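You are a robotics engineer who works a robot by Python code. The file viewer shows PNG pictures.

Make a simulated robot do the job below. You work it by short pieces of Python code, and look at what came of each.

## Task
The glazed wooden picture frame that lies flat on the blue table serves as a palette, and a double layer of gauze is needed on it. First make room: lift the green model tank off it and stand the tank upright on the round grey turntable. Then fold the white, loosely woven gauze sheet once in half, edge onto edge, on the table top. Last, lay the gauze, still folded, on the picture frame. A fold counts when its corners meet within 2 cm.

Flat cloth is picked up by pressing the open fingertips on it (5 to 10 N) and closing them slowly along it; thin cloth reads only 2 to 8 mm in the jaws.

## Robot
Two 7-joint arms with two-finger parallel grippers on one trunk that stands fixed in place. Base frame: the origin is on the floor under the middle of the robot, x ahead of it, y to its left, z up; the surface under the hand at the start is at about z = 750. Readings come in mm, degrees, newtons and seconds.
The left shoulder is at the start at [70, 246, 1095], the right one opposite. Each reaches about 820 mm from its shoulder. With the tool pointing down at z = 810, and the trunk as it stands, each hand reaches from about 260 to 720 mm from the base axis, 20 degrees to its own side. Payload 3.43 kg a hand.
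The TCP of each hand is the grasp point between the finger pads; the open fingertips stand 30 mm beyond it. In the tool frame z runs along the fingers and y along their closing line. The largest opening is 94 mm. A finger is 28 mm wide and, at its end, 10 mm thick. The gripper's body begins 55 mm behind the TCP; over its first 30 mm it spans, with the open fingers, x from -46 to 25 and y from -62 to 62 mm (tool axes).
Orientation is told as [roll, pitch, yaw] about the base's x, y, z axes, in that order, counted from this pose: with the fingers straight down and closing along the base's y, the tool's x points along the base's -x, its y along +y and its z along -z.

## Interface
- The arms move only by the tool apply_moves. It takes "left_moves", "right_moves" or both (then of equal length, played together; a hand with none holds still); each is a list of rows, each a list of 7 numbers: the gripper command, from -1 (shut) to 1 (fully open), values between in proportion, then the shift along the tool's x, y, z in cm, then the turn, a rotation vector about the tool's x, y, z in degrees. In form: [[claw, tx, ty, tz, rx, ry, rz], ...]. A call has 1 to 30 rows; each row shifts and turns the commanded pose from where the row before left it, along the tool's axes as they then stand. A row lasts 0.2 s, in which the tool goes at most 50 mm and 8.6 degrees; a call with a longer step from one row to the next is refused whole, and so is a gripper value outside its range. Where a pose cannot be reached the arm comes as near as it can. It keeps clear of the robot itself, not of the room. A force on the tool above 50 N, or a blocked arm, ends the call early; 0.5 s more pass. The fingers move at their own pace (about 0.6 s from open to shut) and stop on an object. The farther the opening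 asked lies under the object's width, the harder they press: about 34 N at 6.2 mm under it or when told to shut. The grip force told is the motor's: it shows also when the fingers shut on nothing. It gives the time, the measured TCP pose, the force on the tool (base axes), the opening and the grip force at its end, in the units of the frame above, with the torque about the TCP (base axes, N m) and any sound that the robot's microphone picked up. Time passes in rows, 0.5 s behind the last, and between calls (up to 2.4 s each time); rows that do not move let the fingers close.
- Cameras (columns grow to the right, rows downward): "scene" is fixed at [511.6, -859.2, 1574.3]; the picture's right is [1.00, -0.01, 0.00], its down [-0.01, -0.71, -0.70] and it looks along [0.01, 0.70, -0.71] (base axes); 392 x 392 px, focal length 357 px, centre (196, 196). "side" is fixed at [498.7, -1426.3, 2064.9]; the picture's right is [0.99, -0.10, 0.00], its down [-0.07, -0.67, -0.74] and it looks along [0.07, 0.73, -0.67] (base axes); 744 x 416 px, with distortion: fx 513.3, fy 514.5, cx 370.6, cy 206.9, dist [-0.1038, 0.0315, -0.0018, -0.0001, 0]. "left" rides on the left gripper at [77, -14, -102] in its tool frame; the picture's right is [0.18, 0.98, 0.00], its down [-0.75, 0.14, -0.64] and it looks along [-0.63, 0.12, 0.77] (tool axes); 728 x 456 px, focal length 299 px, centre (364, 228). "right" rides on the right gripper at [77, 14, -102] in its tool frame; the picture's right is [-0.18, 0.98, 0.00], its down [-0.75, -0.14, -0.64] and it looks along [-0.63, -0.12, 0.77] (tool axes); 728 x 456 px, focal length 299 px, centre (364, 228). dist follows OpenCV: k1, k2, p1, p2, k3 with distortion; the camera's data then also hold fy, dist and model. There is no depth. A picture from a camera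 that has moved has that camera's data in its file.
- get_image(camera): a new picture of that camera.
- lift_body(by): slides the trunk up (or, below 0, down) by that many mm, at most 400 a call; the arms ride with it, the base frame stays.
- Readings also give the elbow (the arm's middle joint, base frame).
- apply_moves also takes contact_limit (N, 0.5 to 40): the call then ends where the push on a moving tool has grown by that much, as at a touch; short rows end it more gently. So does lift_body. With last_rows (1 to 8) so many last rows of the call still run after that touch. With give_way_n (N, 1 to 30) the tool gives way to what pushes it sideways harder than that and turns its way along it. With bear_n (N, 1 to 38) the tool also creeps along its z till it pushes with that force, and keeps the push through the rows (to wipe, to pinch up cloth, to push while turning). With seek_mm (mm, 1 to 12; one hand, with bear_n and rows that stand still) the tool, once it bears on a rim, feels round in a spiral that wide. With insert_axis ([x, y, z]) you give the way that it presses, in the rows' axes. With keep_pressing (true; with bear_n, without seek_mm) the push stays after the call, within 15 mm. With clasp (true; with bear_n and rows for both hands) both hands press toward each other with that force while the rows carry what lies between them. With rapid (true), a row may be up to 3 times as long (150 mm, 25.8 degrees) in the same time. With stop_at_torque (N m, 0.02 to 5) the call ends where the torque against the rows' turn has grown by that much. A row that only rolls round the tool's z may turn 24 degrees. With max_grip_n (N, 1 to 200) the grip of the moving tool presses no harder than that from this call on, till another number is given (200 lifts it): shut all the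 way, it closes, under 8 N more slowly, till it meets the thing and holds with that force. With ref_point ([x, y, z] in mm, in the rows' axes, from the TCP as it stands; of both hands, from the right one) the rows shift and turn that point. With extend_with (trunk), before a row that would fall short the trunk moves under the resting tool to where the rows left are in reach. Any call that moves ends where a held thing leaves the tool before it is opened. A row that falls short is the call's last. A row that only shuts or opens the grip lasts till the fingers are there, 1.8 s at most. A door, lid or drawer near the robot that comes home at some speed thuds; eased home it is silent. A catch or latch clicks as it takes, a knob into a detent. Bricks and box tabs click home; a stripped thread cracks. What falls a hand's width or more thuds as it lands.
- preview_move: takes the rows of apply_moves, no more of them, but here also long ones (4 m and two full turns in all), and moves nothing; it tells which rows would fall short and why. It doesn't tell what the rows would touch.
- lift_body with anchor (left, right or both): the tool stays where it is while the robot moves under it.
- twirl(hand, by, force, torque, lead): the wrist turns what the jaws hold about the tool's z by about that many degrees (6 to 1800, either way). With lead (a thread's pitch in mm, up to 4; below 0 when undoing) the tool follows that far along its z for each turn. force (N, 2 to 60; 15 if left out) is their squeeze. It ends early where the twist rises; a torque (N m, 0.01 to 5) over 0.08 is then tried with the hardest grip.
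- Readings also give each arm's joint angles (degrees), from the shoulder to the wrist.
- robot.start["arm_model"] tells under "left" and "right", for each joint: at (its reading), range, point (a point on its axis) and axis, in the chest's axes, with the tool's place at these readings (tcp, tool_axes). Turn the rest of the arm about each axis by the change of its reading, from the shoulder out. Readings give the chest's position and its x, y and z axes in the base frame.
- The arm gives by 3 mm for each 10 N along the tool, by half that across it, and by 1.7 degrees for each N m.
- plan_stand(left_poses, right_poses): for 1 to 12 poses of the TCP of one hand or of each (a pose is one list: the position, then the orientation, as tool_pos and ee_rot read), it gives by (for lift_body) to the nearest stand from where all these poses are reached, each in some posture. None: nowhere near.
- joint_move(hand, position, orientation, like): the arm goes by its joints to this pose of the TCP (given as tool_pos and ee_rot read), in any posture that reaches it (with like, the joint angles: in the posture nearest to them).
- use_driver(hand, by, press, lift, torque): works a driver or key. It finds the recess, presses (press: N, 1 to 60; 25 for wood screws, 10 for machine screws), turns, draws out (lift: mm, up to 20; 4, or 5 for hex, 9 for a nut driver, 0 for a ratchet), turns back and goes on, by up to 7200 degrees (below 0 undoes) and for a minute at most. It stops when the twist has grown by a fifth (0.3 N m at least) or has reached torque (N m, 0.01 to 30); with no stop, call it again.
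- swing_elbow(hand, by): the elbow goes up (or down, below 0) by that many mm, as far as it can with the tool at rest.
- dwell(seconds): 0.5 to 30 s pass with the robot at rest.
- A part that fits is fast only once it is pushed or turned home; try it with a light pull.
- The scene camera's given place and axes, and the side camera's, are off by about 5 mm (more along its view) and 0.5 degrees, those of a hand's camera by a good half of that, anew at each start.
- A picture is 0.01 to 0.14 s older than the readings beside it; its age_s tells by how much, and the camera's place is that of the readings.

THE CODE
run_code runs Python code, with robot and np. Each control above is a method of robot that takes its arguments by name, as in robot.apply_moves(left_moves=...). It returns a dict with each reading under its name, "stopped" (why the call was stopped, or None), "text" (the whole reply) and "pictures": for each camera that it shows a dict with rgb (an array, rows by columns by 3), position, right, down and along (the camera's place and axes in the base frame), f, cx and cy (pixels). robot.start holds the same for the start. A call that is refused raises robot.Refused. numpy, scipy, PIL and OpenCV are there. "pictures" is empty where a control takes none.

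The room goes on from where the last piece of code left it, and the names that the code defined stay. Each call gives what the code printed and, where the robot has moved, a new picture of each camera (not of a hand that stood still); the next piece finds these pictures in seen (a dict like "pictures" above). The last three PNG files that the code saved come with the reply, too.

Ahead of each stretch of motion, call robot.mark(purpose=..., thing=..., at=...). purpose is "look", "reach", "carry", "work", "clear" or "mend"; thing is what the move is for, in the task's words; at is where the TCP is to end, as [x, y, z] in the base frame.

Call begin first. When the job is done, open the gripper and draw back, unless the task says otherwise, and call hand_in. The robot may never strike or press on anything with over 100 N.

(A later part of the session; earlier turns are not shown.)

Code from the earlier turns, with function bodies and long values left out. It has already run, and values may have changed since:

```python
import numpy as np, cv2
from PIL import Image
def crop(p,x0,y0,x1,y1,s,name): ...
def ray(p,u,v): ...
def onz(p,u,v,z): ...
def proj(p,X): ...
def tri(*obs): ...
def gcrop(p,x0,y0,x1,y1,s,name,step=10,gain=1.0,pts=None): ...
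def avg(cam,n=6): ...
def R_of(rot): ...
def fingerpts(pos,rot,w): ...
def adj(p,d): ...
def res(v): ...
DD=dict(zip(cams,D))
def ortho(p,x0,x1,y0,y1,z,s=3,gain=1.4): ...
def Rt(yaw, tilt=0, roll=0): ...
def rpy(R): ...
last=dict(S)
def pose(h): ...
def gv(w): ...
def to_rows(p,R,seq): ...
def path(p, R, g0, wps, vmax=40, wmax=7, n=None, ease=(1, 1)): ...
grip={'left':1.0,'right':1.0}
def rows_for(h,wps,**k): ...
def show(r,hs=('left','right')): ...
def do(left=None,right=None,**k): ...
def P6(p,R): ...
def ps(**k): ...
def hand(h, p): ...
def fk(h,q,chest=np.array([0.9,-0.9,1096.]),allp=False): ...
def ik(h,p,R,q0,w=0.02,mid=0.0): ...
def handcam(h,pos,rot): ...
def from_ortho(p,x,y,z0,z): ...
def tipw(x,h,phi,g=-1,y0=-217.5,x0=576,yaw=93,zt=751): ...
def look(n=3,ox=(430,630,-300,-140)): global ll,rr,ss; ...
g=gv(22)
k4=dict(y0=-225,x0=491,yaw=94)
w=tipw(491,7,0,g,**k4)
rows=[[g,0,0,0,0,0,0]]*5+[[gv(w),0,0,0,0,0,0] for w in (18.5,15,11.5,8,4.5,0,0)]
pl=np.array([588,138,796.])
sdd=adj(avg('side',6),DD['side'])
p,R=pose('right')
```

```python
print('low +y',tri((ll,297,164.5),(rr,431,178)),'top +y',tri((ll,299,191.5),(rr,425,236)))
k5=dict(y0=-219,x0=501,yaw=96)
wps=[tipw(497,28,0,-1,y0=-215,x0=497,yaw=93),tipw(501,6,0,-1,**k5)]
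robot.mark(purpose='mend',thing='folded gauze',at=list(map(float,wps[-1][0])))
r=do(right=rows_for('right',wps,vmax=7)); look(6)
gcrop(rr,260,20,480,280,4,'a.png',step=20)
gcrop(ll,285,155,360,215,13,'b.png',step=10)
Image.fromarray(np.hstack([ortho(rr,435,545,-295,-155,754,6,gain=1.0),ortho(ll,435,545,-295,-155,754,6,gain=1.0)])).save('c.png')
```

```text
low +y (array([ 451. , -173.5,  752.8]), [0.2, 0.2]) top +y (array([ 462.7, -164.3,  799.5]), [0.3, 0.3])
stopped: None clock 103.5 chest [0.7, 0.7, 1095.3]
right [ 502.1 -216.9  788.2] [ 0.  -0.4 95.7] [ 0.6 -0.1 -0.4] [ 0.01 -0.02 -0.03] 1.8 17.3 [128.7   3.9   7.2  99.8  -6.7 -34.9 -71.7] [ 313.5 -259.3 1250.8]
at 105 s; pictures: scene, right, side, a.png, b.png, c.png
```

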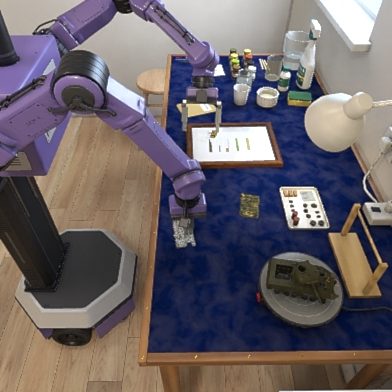

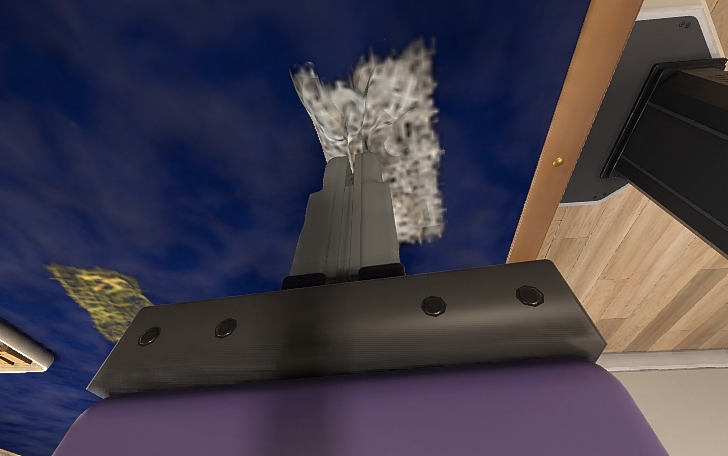

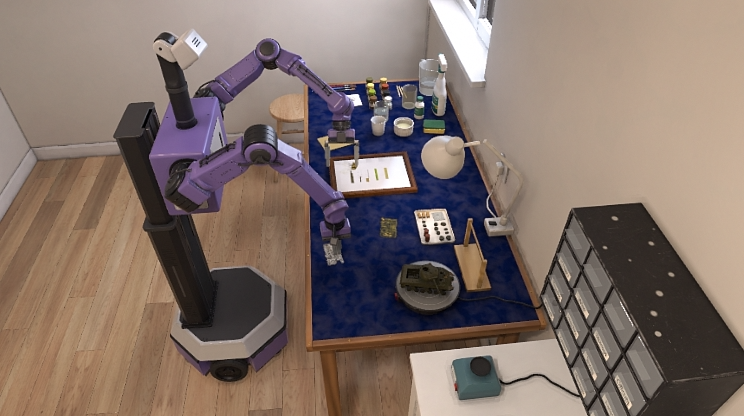

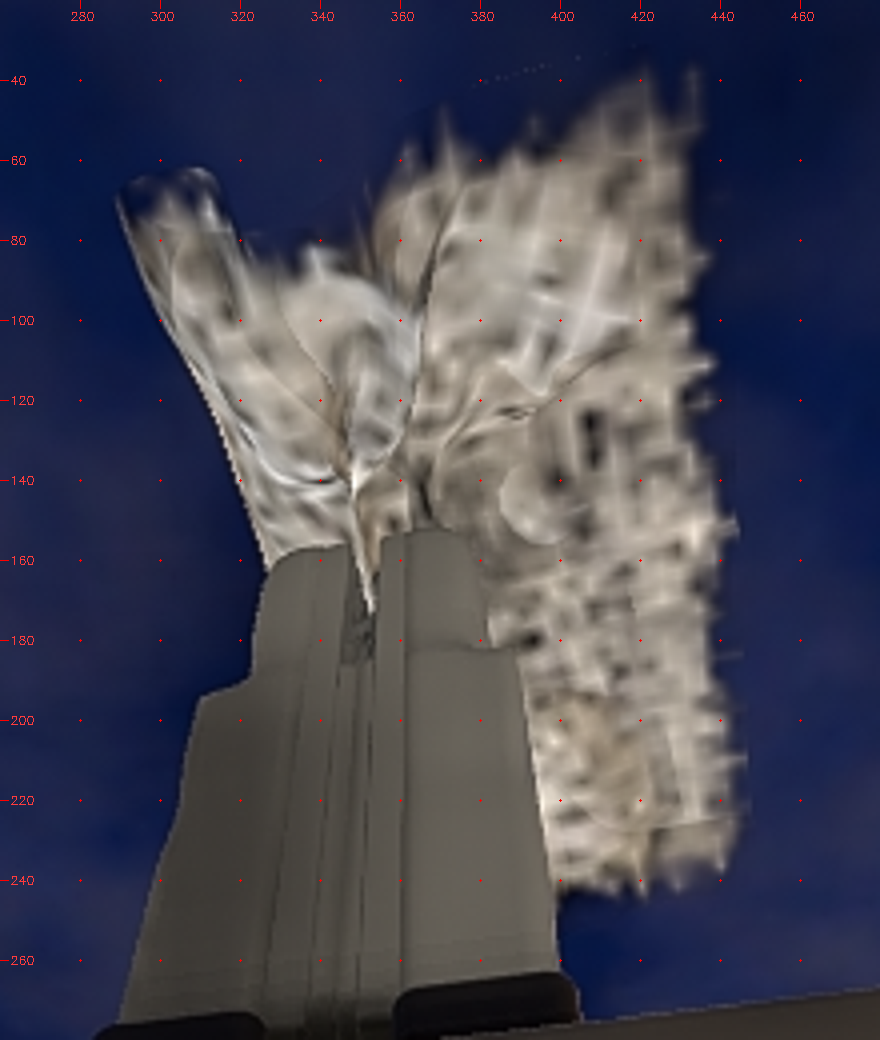

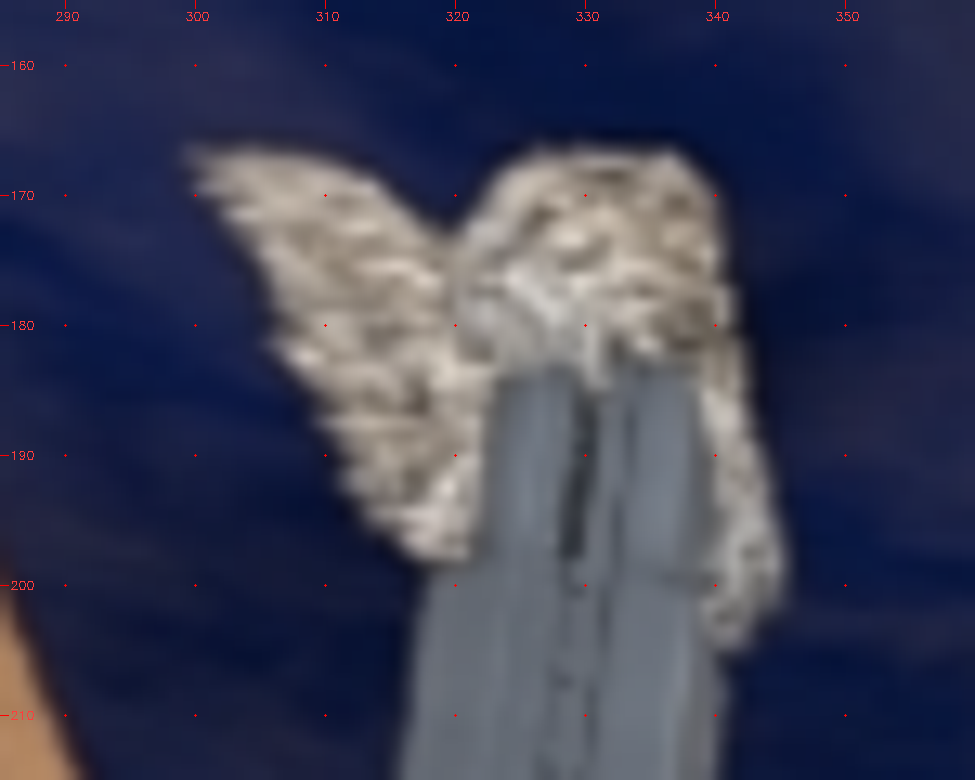

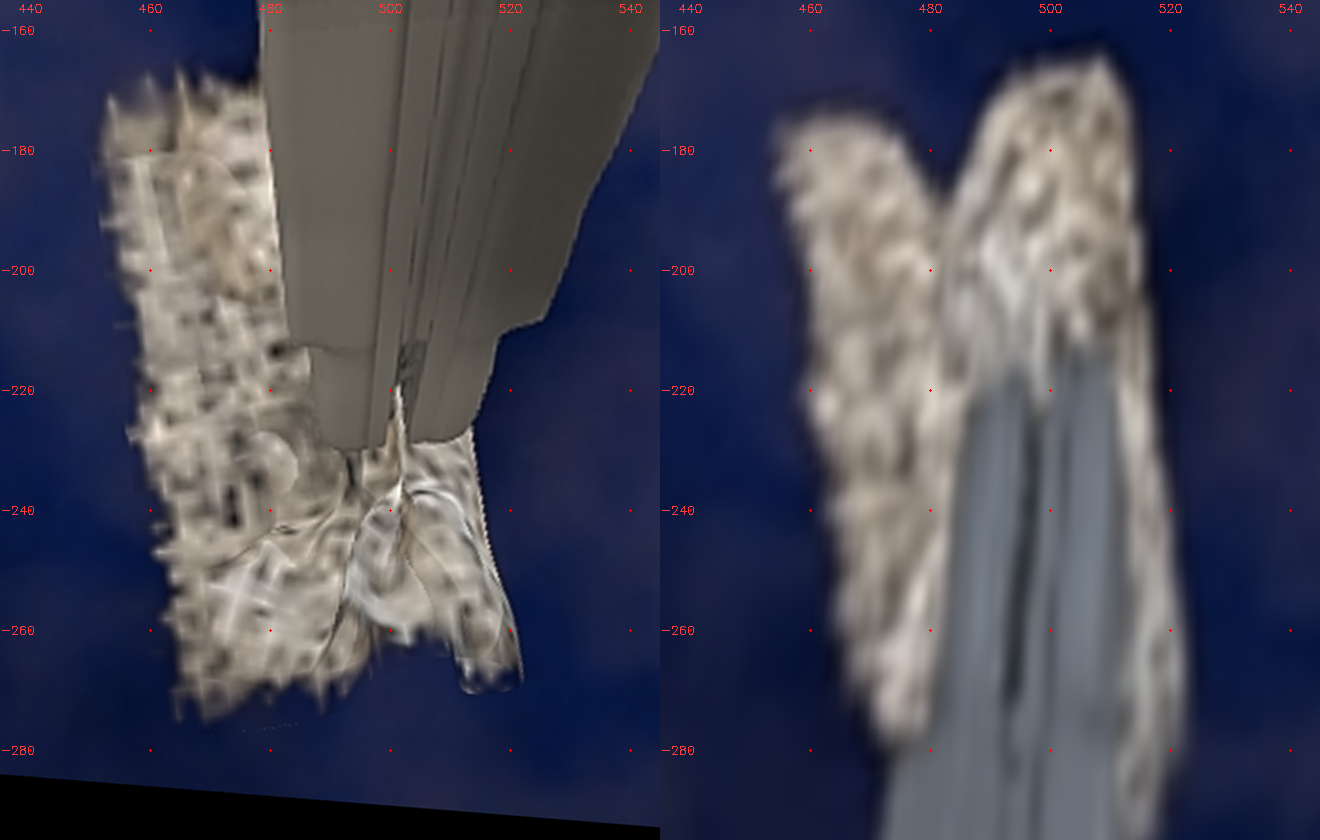

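```python
robot.mark(purpose='mend',thing='folded gauze',at=[501.,-218.,782.])
rows=[[-1,0,0,0,0,0,0]]*5+[[gv(w),0,0.01,0,0,0,0] for w in (6,10,14,18,22,26,30)]+[[gv(30),0,0,0,0,0,0]]
r=do(right=rows,bear_n=5); look(6)
gcrop(rr,240,20,480,280,4,'a.png',step=20)
gcrop(ll,285,155,360,215,13,'b.png',step=10)
Image.fromarray(np.hstack([ortho(rr,430,550,-295,-155,754,6,gain=1.0),ortho(ll,430,550,-295,-155,754,6,gain=1.0)])).save('c.png')
```

```text
stopped: None clock 108.5 chest [0.4, 1.1, 1095.3]
right [ 502.5 -216.5  781. ] [-0.3 -0.1 95.7] [1.9 1.4 4.1] [-0.01  0.08 -0.01] 30.3 0.0 [127.7   3.6   7.1  99.5  -7.2 -33.6 -71.8] [ 316.9 -262.2 1249. ]
at 109 s; pictures: scene, right, side, a.png, b.png, c.png
```

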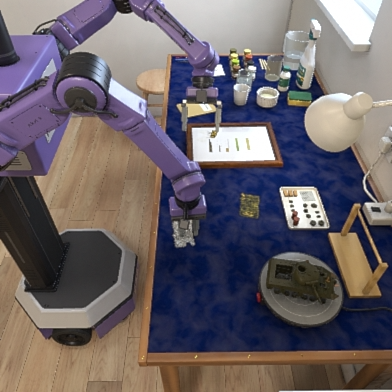

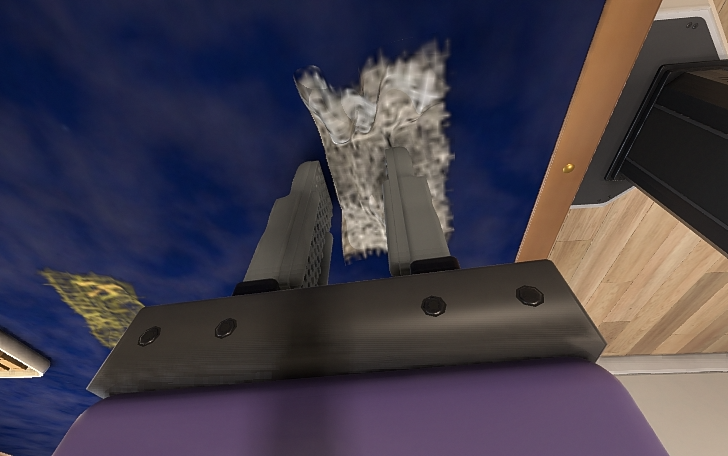

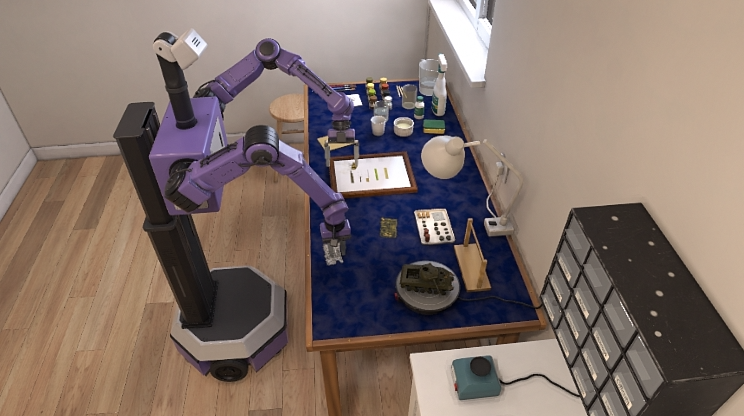

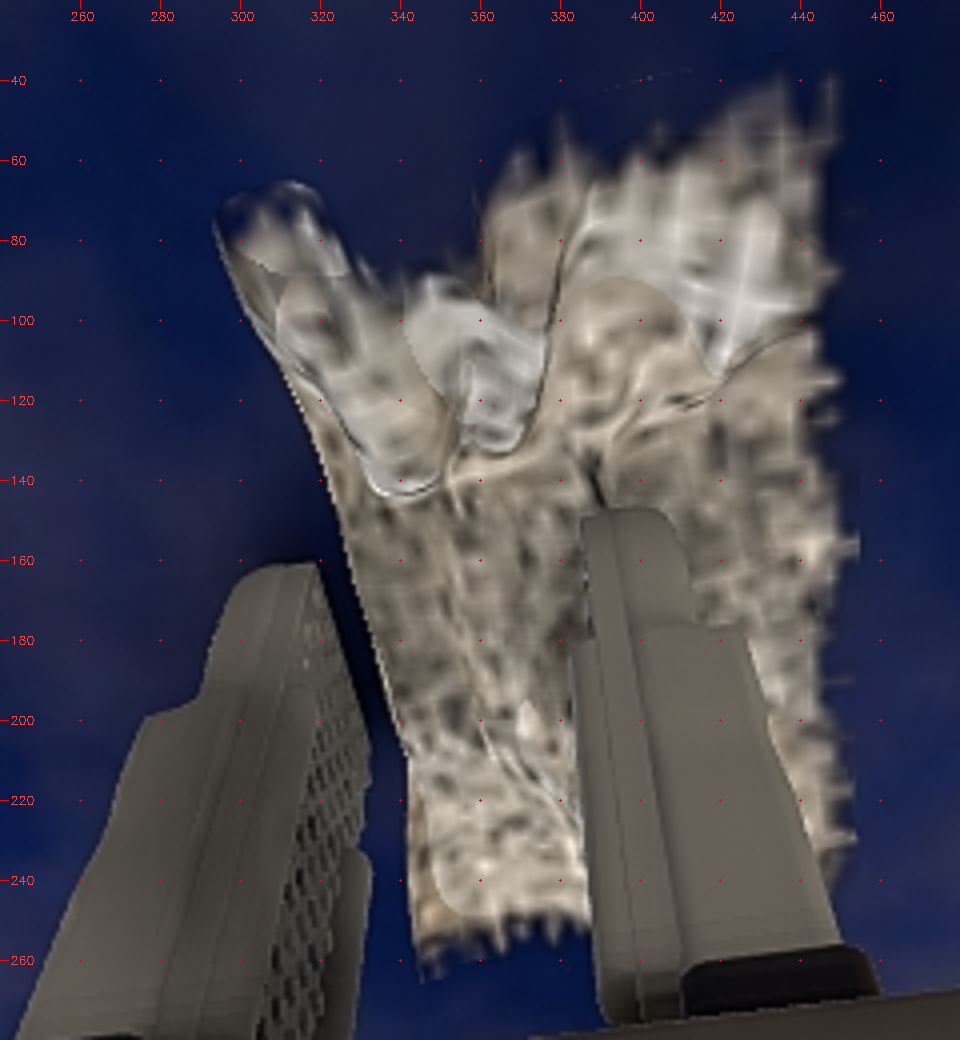

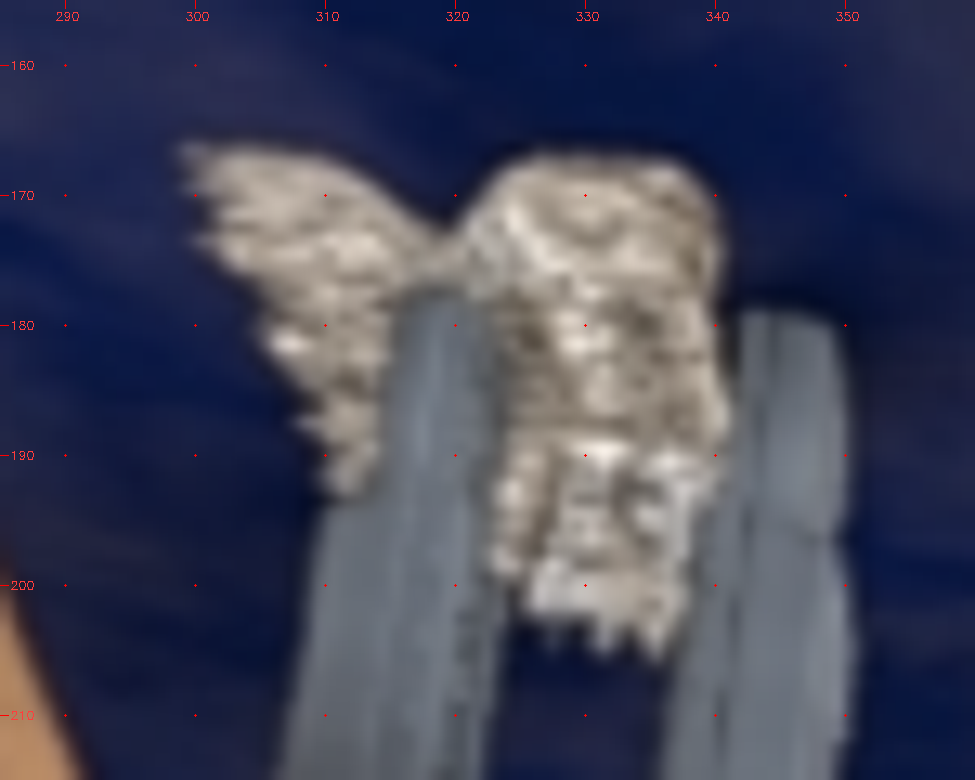

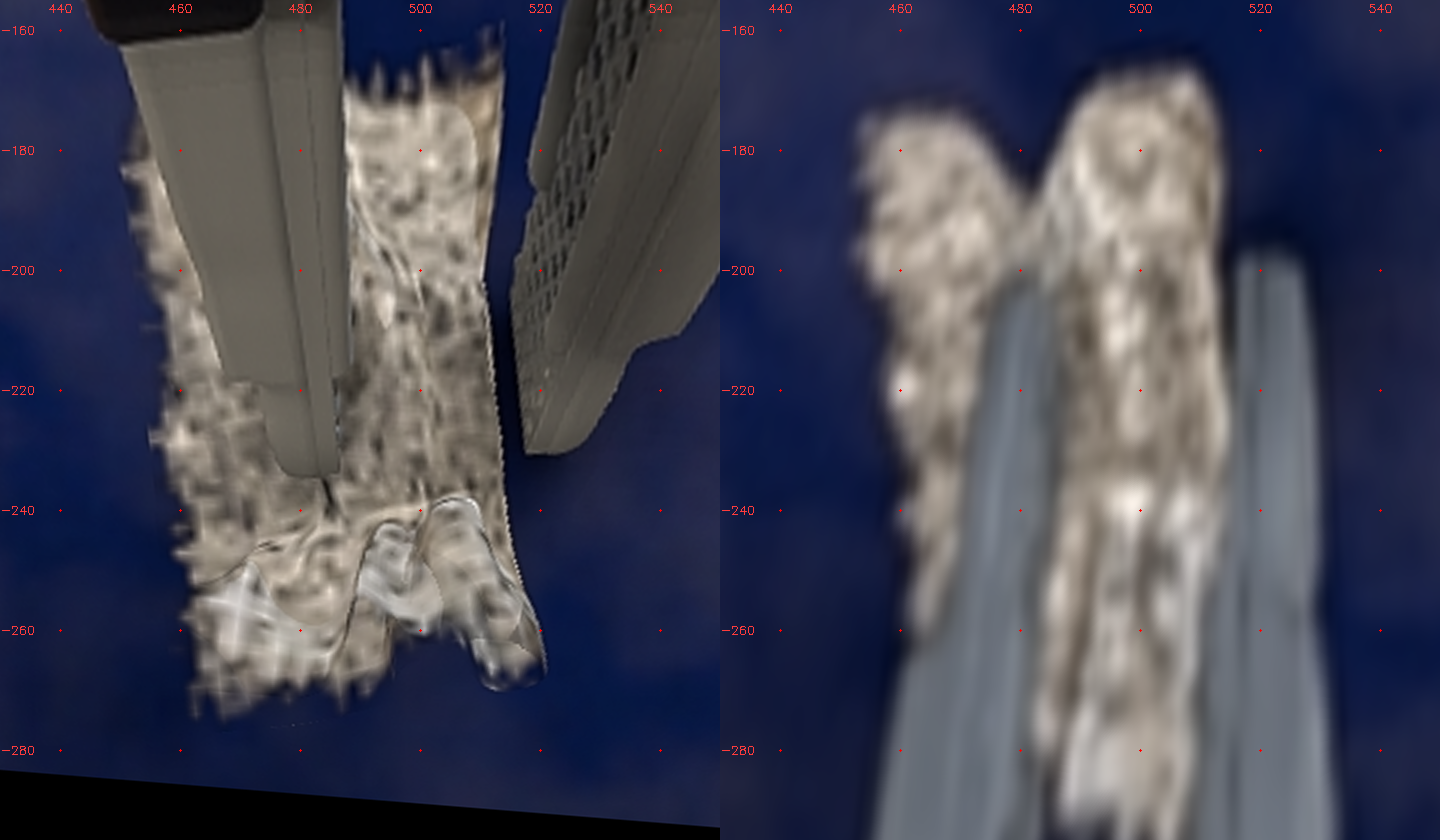

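```python
p,R=pose('right')
w=tipw(498,34,0,gv(30),y0=-222,x0=498,yaw=96)
robot.mark(purpose='mend',thing='folded gauze',at=list(map(float,w[0])))
r=do(right=rows_for('right',[(p+[0,0,12],R,gv(30)),w],vmax=12)); look(8)
gcrop(rr,270,20,460,230,5,'a.png',step=20)
gcrop(ll,285,155,360,215,13,'b.png',step=10)
Image.fromarray(np.hstack([ortho(rr,430,550,-295,-155,754,6,gain=1.0),ortho(ll,430,550,-295,-155,754,6,gain=1.0)])).save('c.png')
```

```text
stopped: None clock 110.0 chest [0.7, 0.6, 1095.3]
right [ 496.5 -224.   812.4] [ 0.2 -0.2 96.3] [ 0.2 -0.2 -0.2] [-0.02  0.02  0.01] 30.4 0.0 [133.1   5.3   7.1 102.5  -6.6 -37.5 -71.7] [ 301.7 -271.6 1270.9]
at 110 s; pictures: scene, right, side, a.png, b.png, c.png
```

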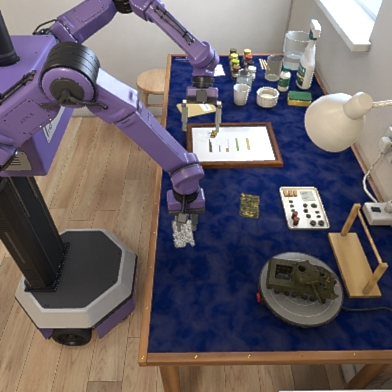

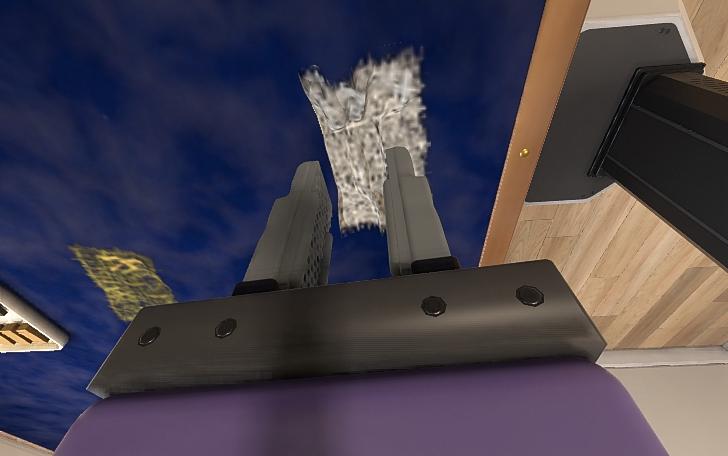

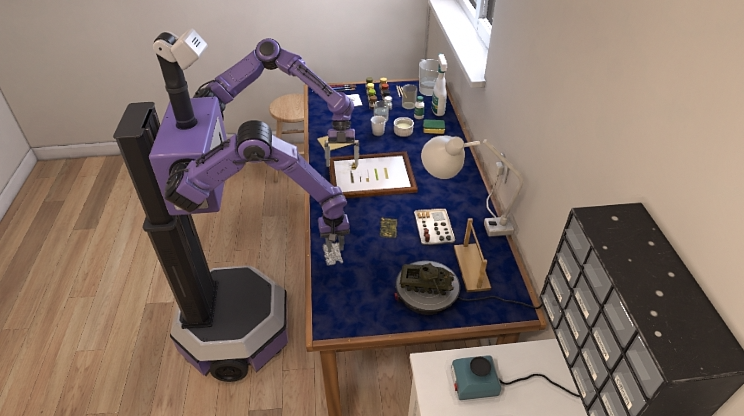

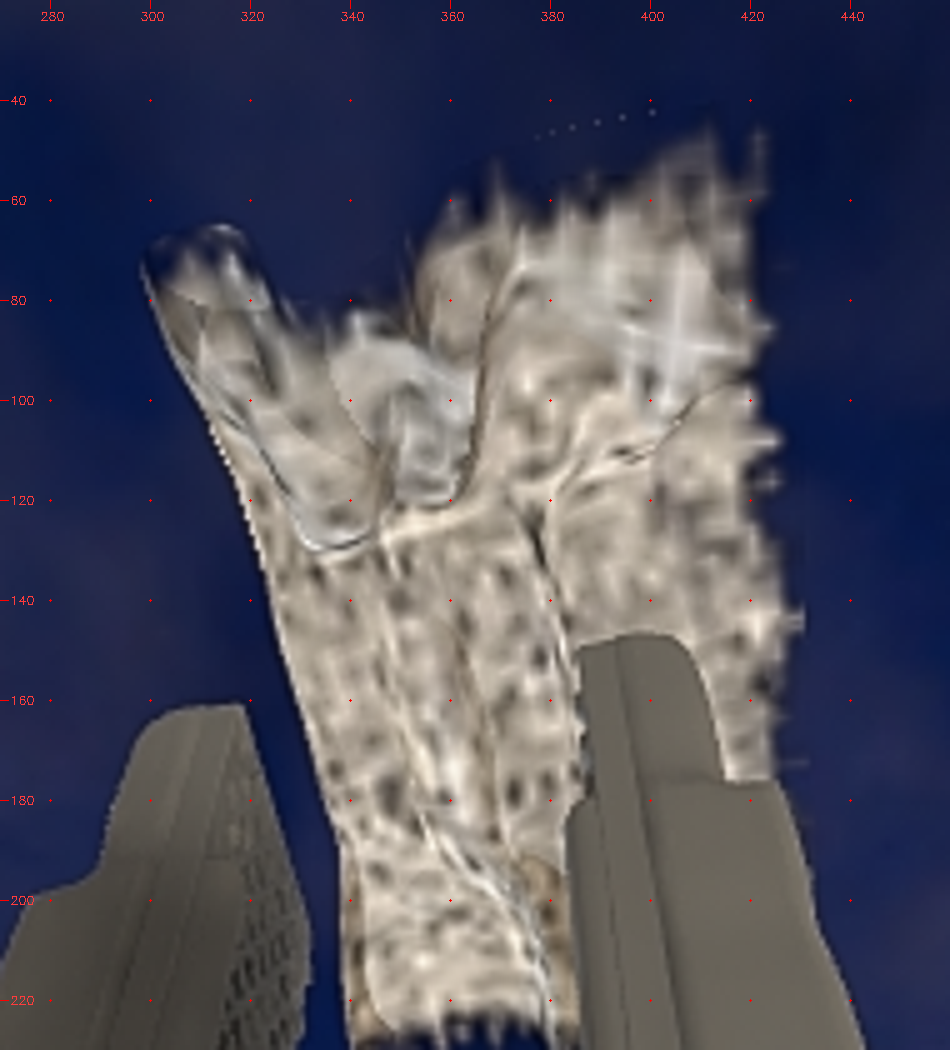

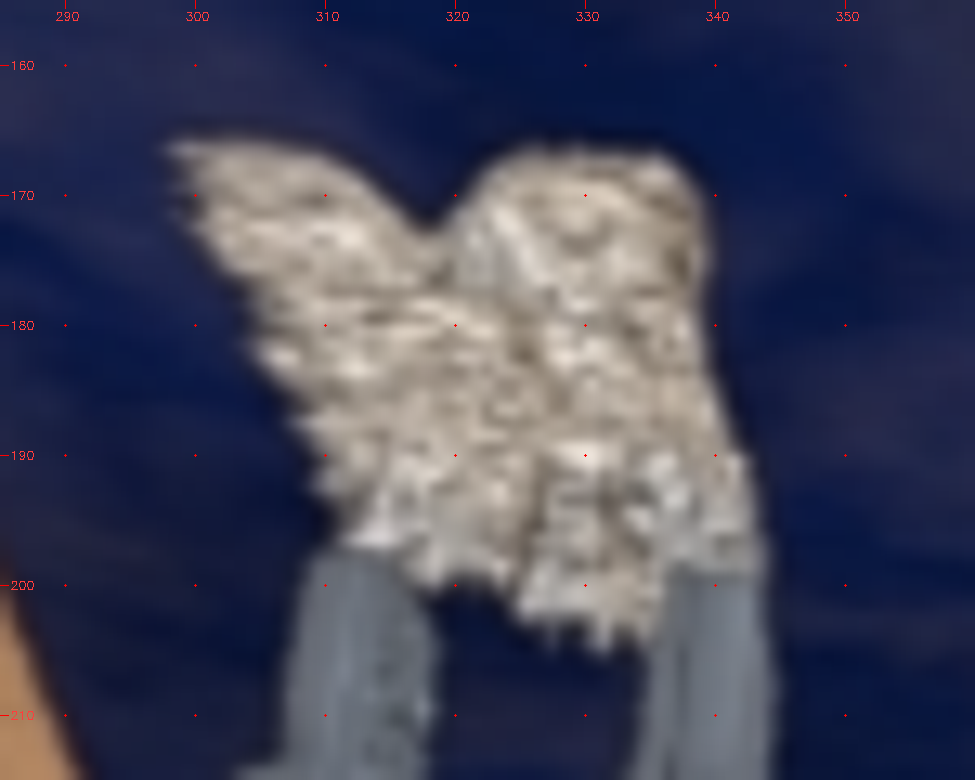

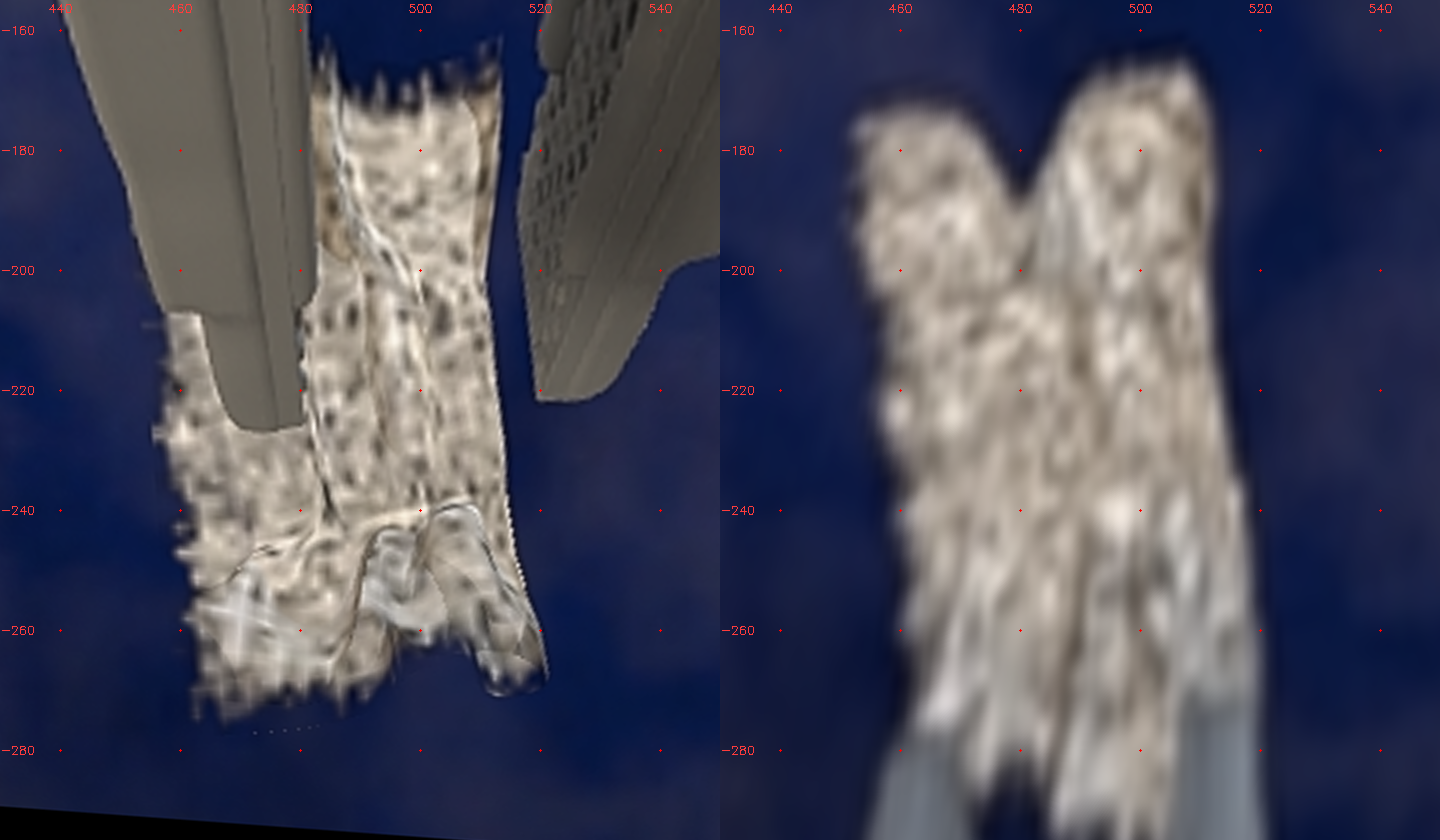

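```python
g=gv(27); k6=dict(y0=-220,x0=502.5,yaw=96)
w=tipw(502.5,7,-1.5,g,**k6)
robot.mark(purpose='mend',thing='folded gauze',at=list(map(float,w[0])))
r=do(right=rows_for('right',[tipw(502.5,18,-1.5,g,**k6),w],vmax=10)); look(4)
gcrop(rr,260,30,480,280,4,'a.png',step=20)
gcrop(ll,285,155,360,215,13,'b.png',step=10)
p,R=pose('right'); print(p+30*R[:,2])
```

```text
stopped: None clock 111.4 chest [0.8, 0.8, 1095.3]
right [ 503.8 -219.1  789.2] [ 1.5  0.2 96.2] [-0.2  0.4 -0.2] [0.   0.03 0.01] 27.7 0.1 [128.    3.9   7.5  98.   -6.3 -38.2 -70.9] [ 315.6 -263.3 1250.3]
[ 503.03059062 -219.28888417  759.21046296]
at 111 s; pictures: scene, right, side, c.png, a.png, b.png
```

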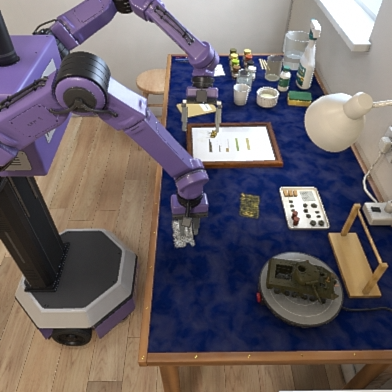

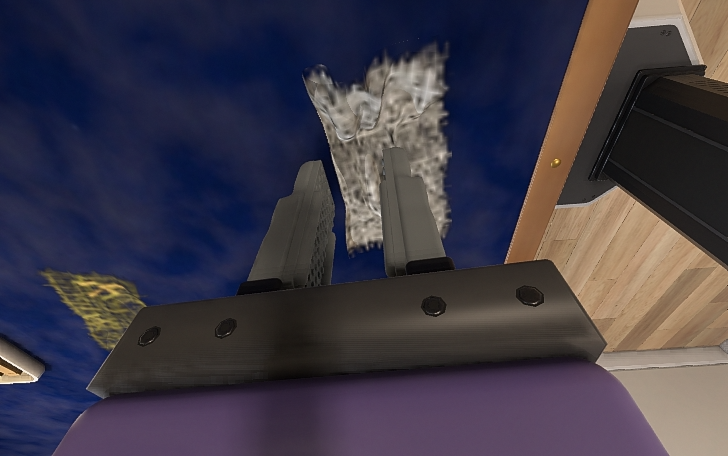

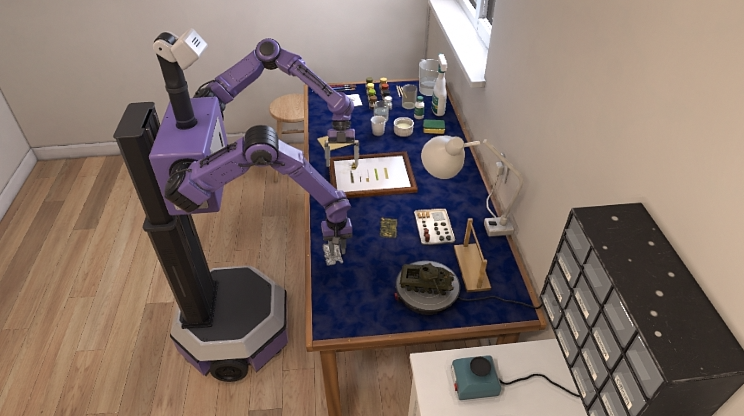

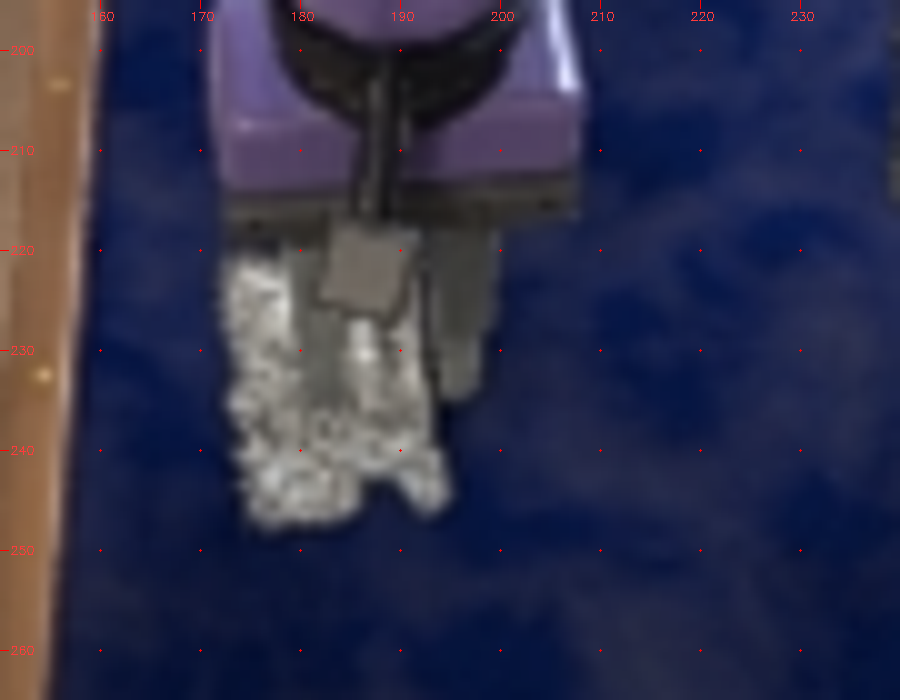

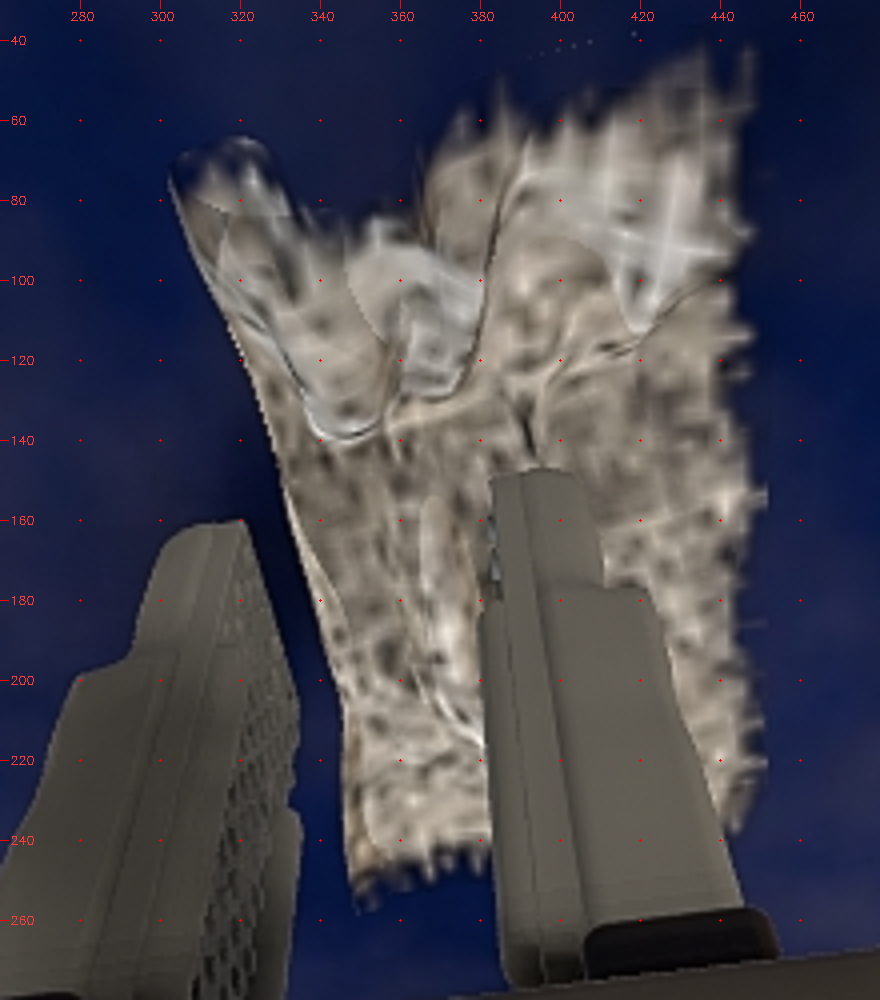

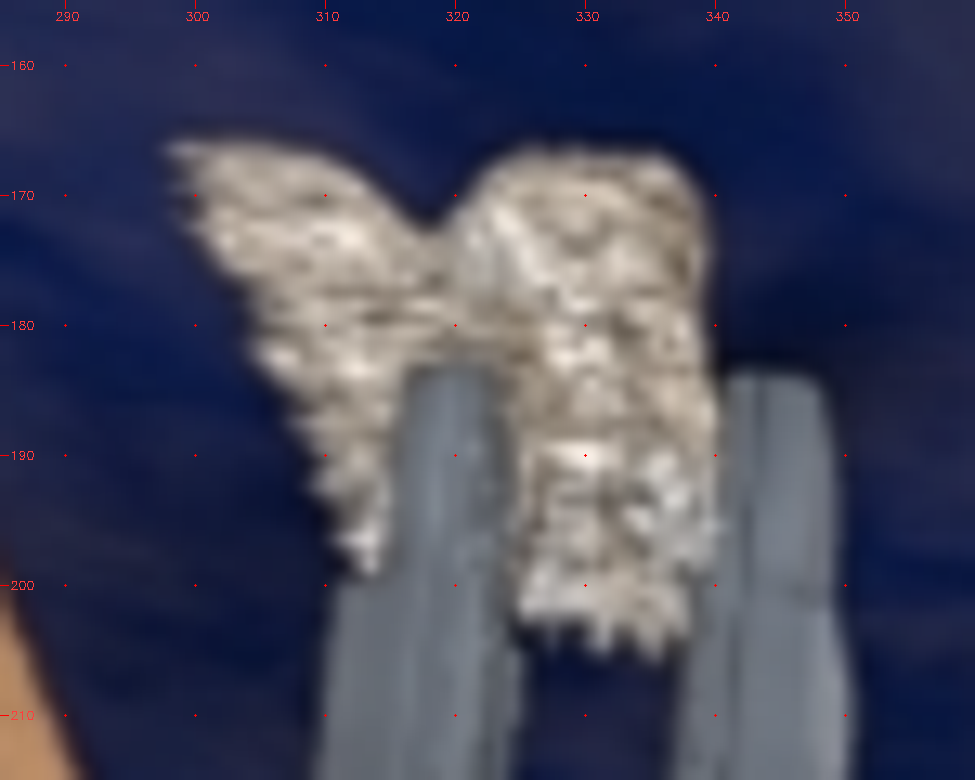

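```python
robot.mark(purpose='work',thing='folded gauze',at=[503.,-219.,781.])
g=gv(27)
rows=[[g,0,0,0,0,0,0]]*5+[[gv(w),0,0,0,0,0,0] for w in (23,19,15,11,7,3.5,0,0)]
r=do(right=rows,bear_n=7); look(6)
gcrop(rr,260,30,480,280,4,'a.png',step=20)
gcrop(ll,285,155,360,215,13,'b.png',step=10)
gcrop(rr,315,110,395,200,10,'c.png',step=10,gain=1.2)
```

```text
stopped: None clock 114.5 chest [-0.5, -0.2, 1095.1]
right [ 503.  -218.8  781.4] [ 1.5  0.  95.9] [-3.2 -0.3  5.7] [ 0.01  0.12 -0.06] 2.5 29.0 [126.6   4.1   7.5  97.5  -6.6 -37.4 -71.1] [ 317.1 -263.  1245.4]
at 115 s; pictures: scene, right, side, a.png, b.png, c.png
```

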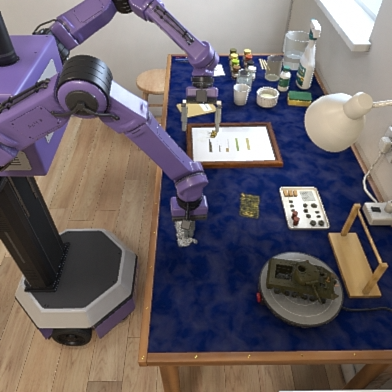

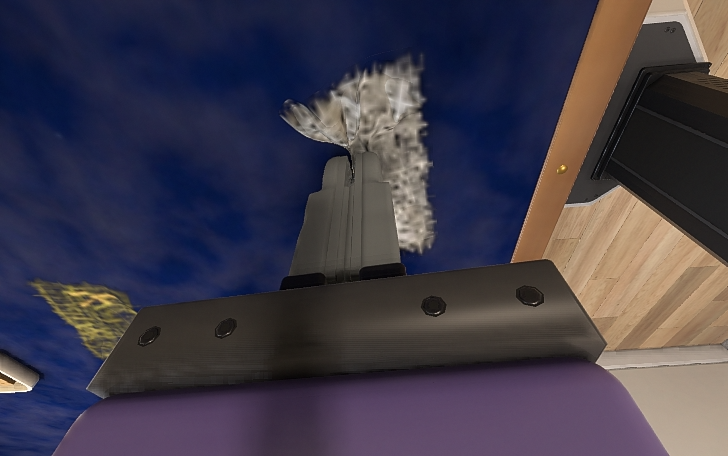

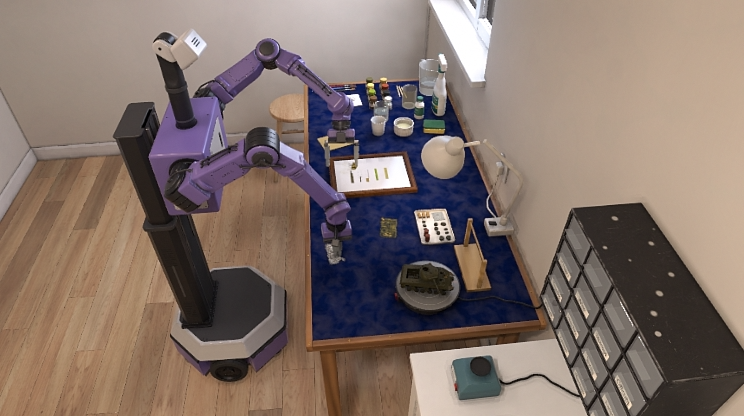

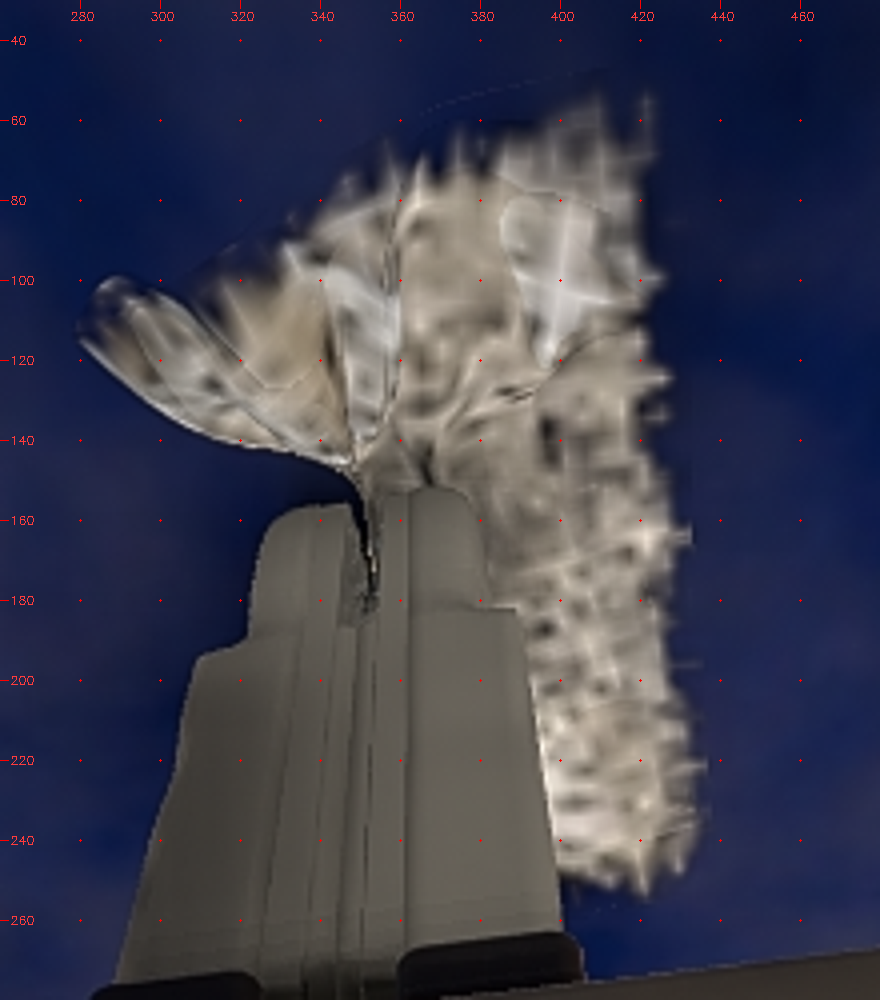

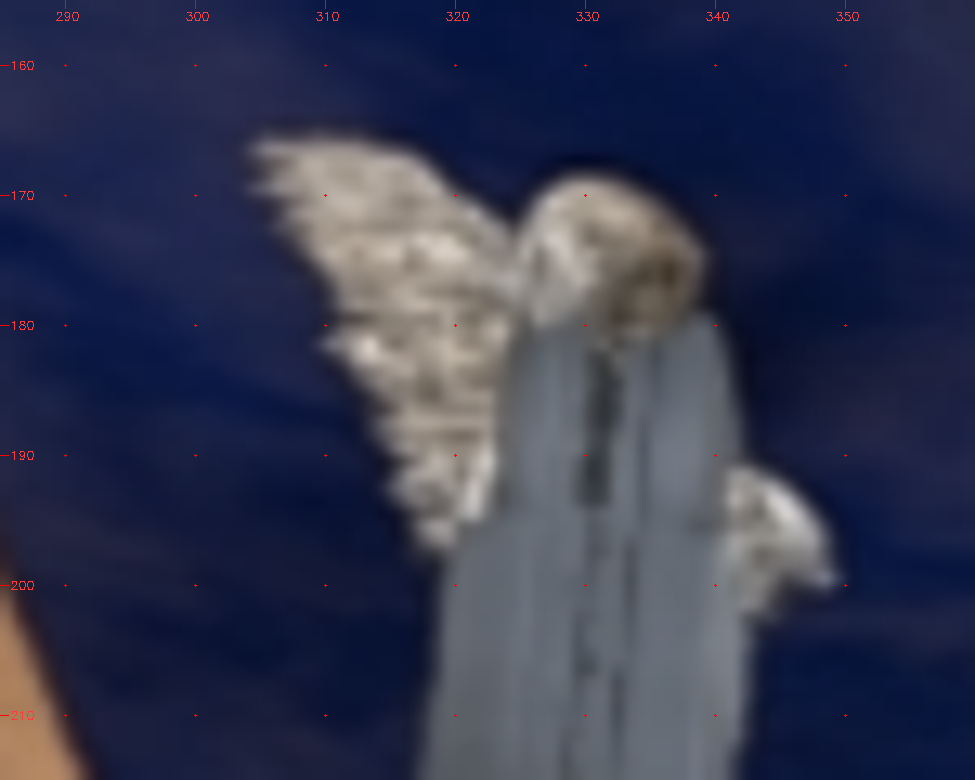

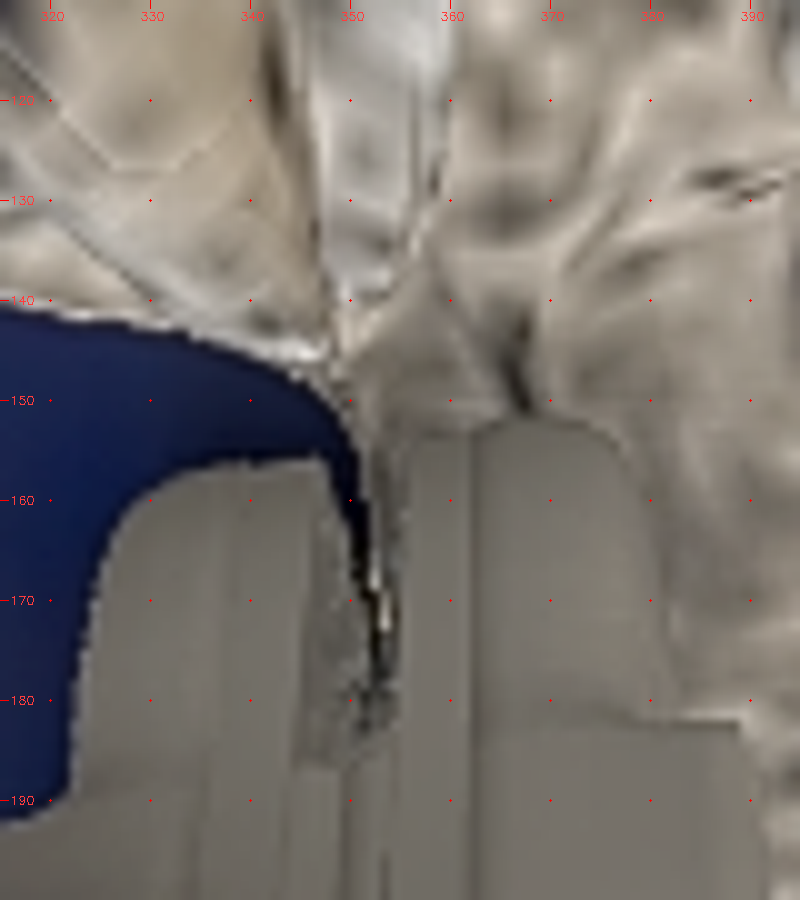

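```python
k7=dict(y0=-219,x0=502,yaw=96)
wps=[tipw(501.5,10,4,-1,**k7),tipw(498,28,18,-1,**k7),tipw(499,48,30,-1,y0=-210,x0=499,yaw=95)]
robot.mark(purpose='carry',thing='folded gauze',at=[575.,158.,795.])
rows=rows_for('right',wps,vmax=8,wmax=4); print(len(rows))
pv=robot.preview_move(right_moves=rows)['text']; print(pv)
if 'every row' in pv:
    r=do(right=rows); look(6)
    gcrop(rr,250,20,480,280,4,'a.png',step=20)
    gcrop(ll,280,155,365,240,11,'b.png',step=10)
```

```text
10
every row is in reach
stopped: None clock 117.4 chest [-0.0, -1.1, 1095.5]
right [ 483.2 -212.9  820.1] [-30.    0.4  95.3] [-1.   0.1  0.1] [-0.01  0.04  0.03] 2.5 29.2 [141.3  -8.1   1.8 125.9 -18.1  17.9 -77.9] [ 270.5 -206.8 1301.7]
at 118 s; pictures: scene, right, side, c.png, a.png, b.png
```

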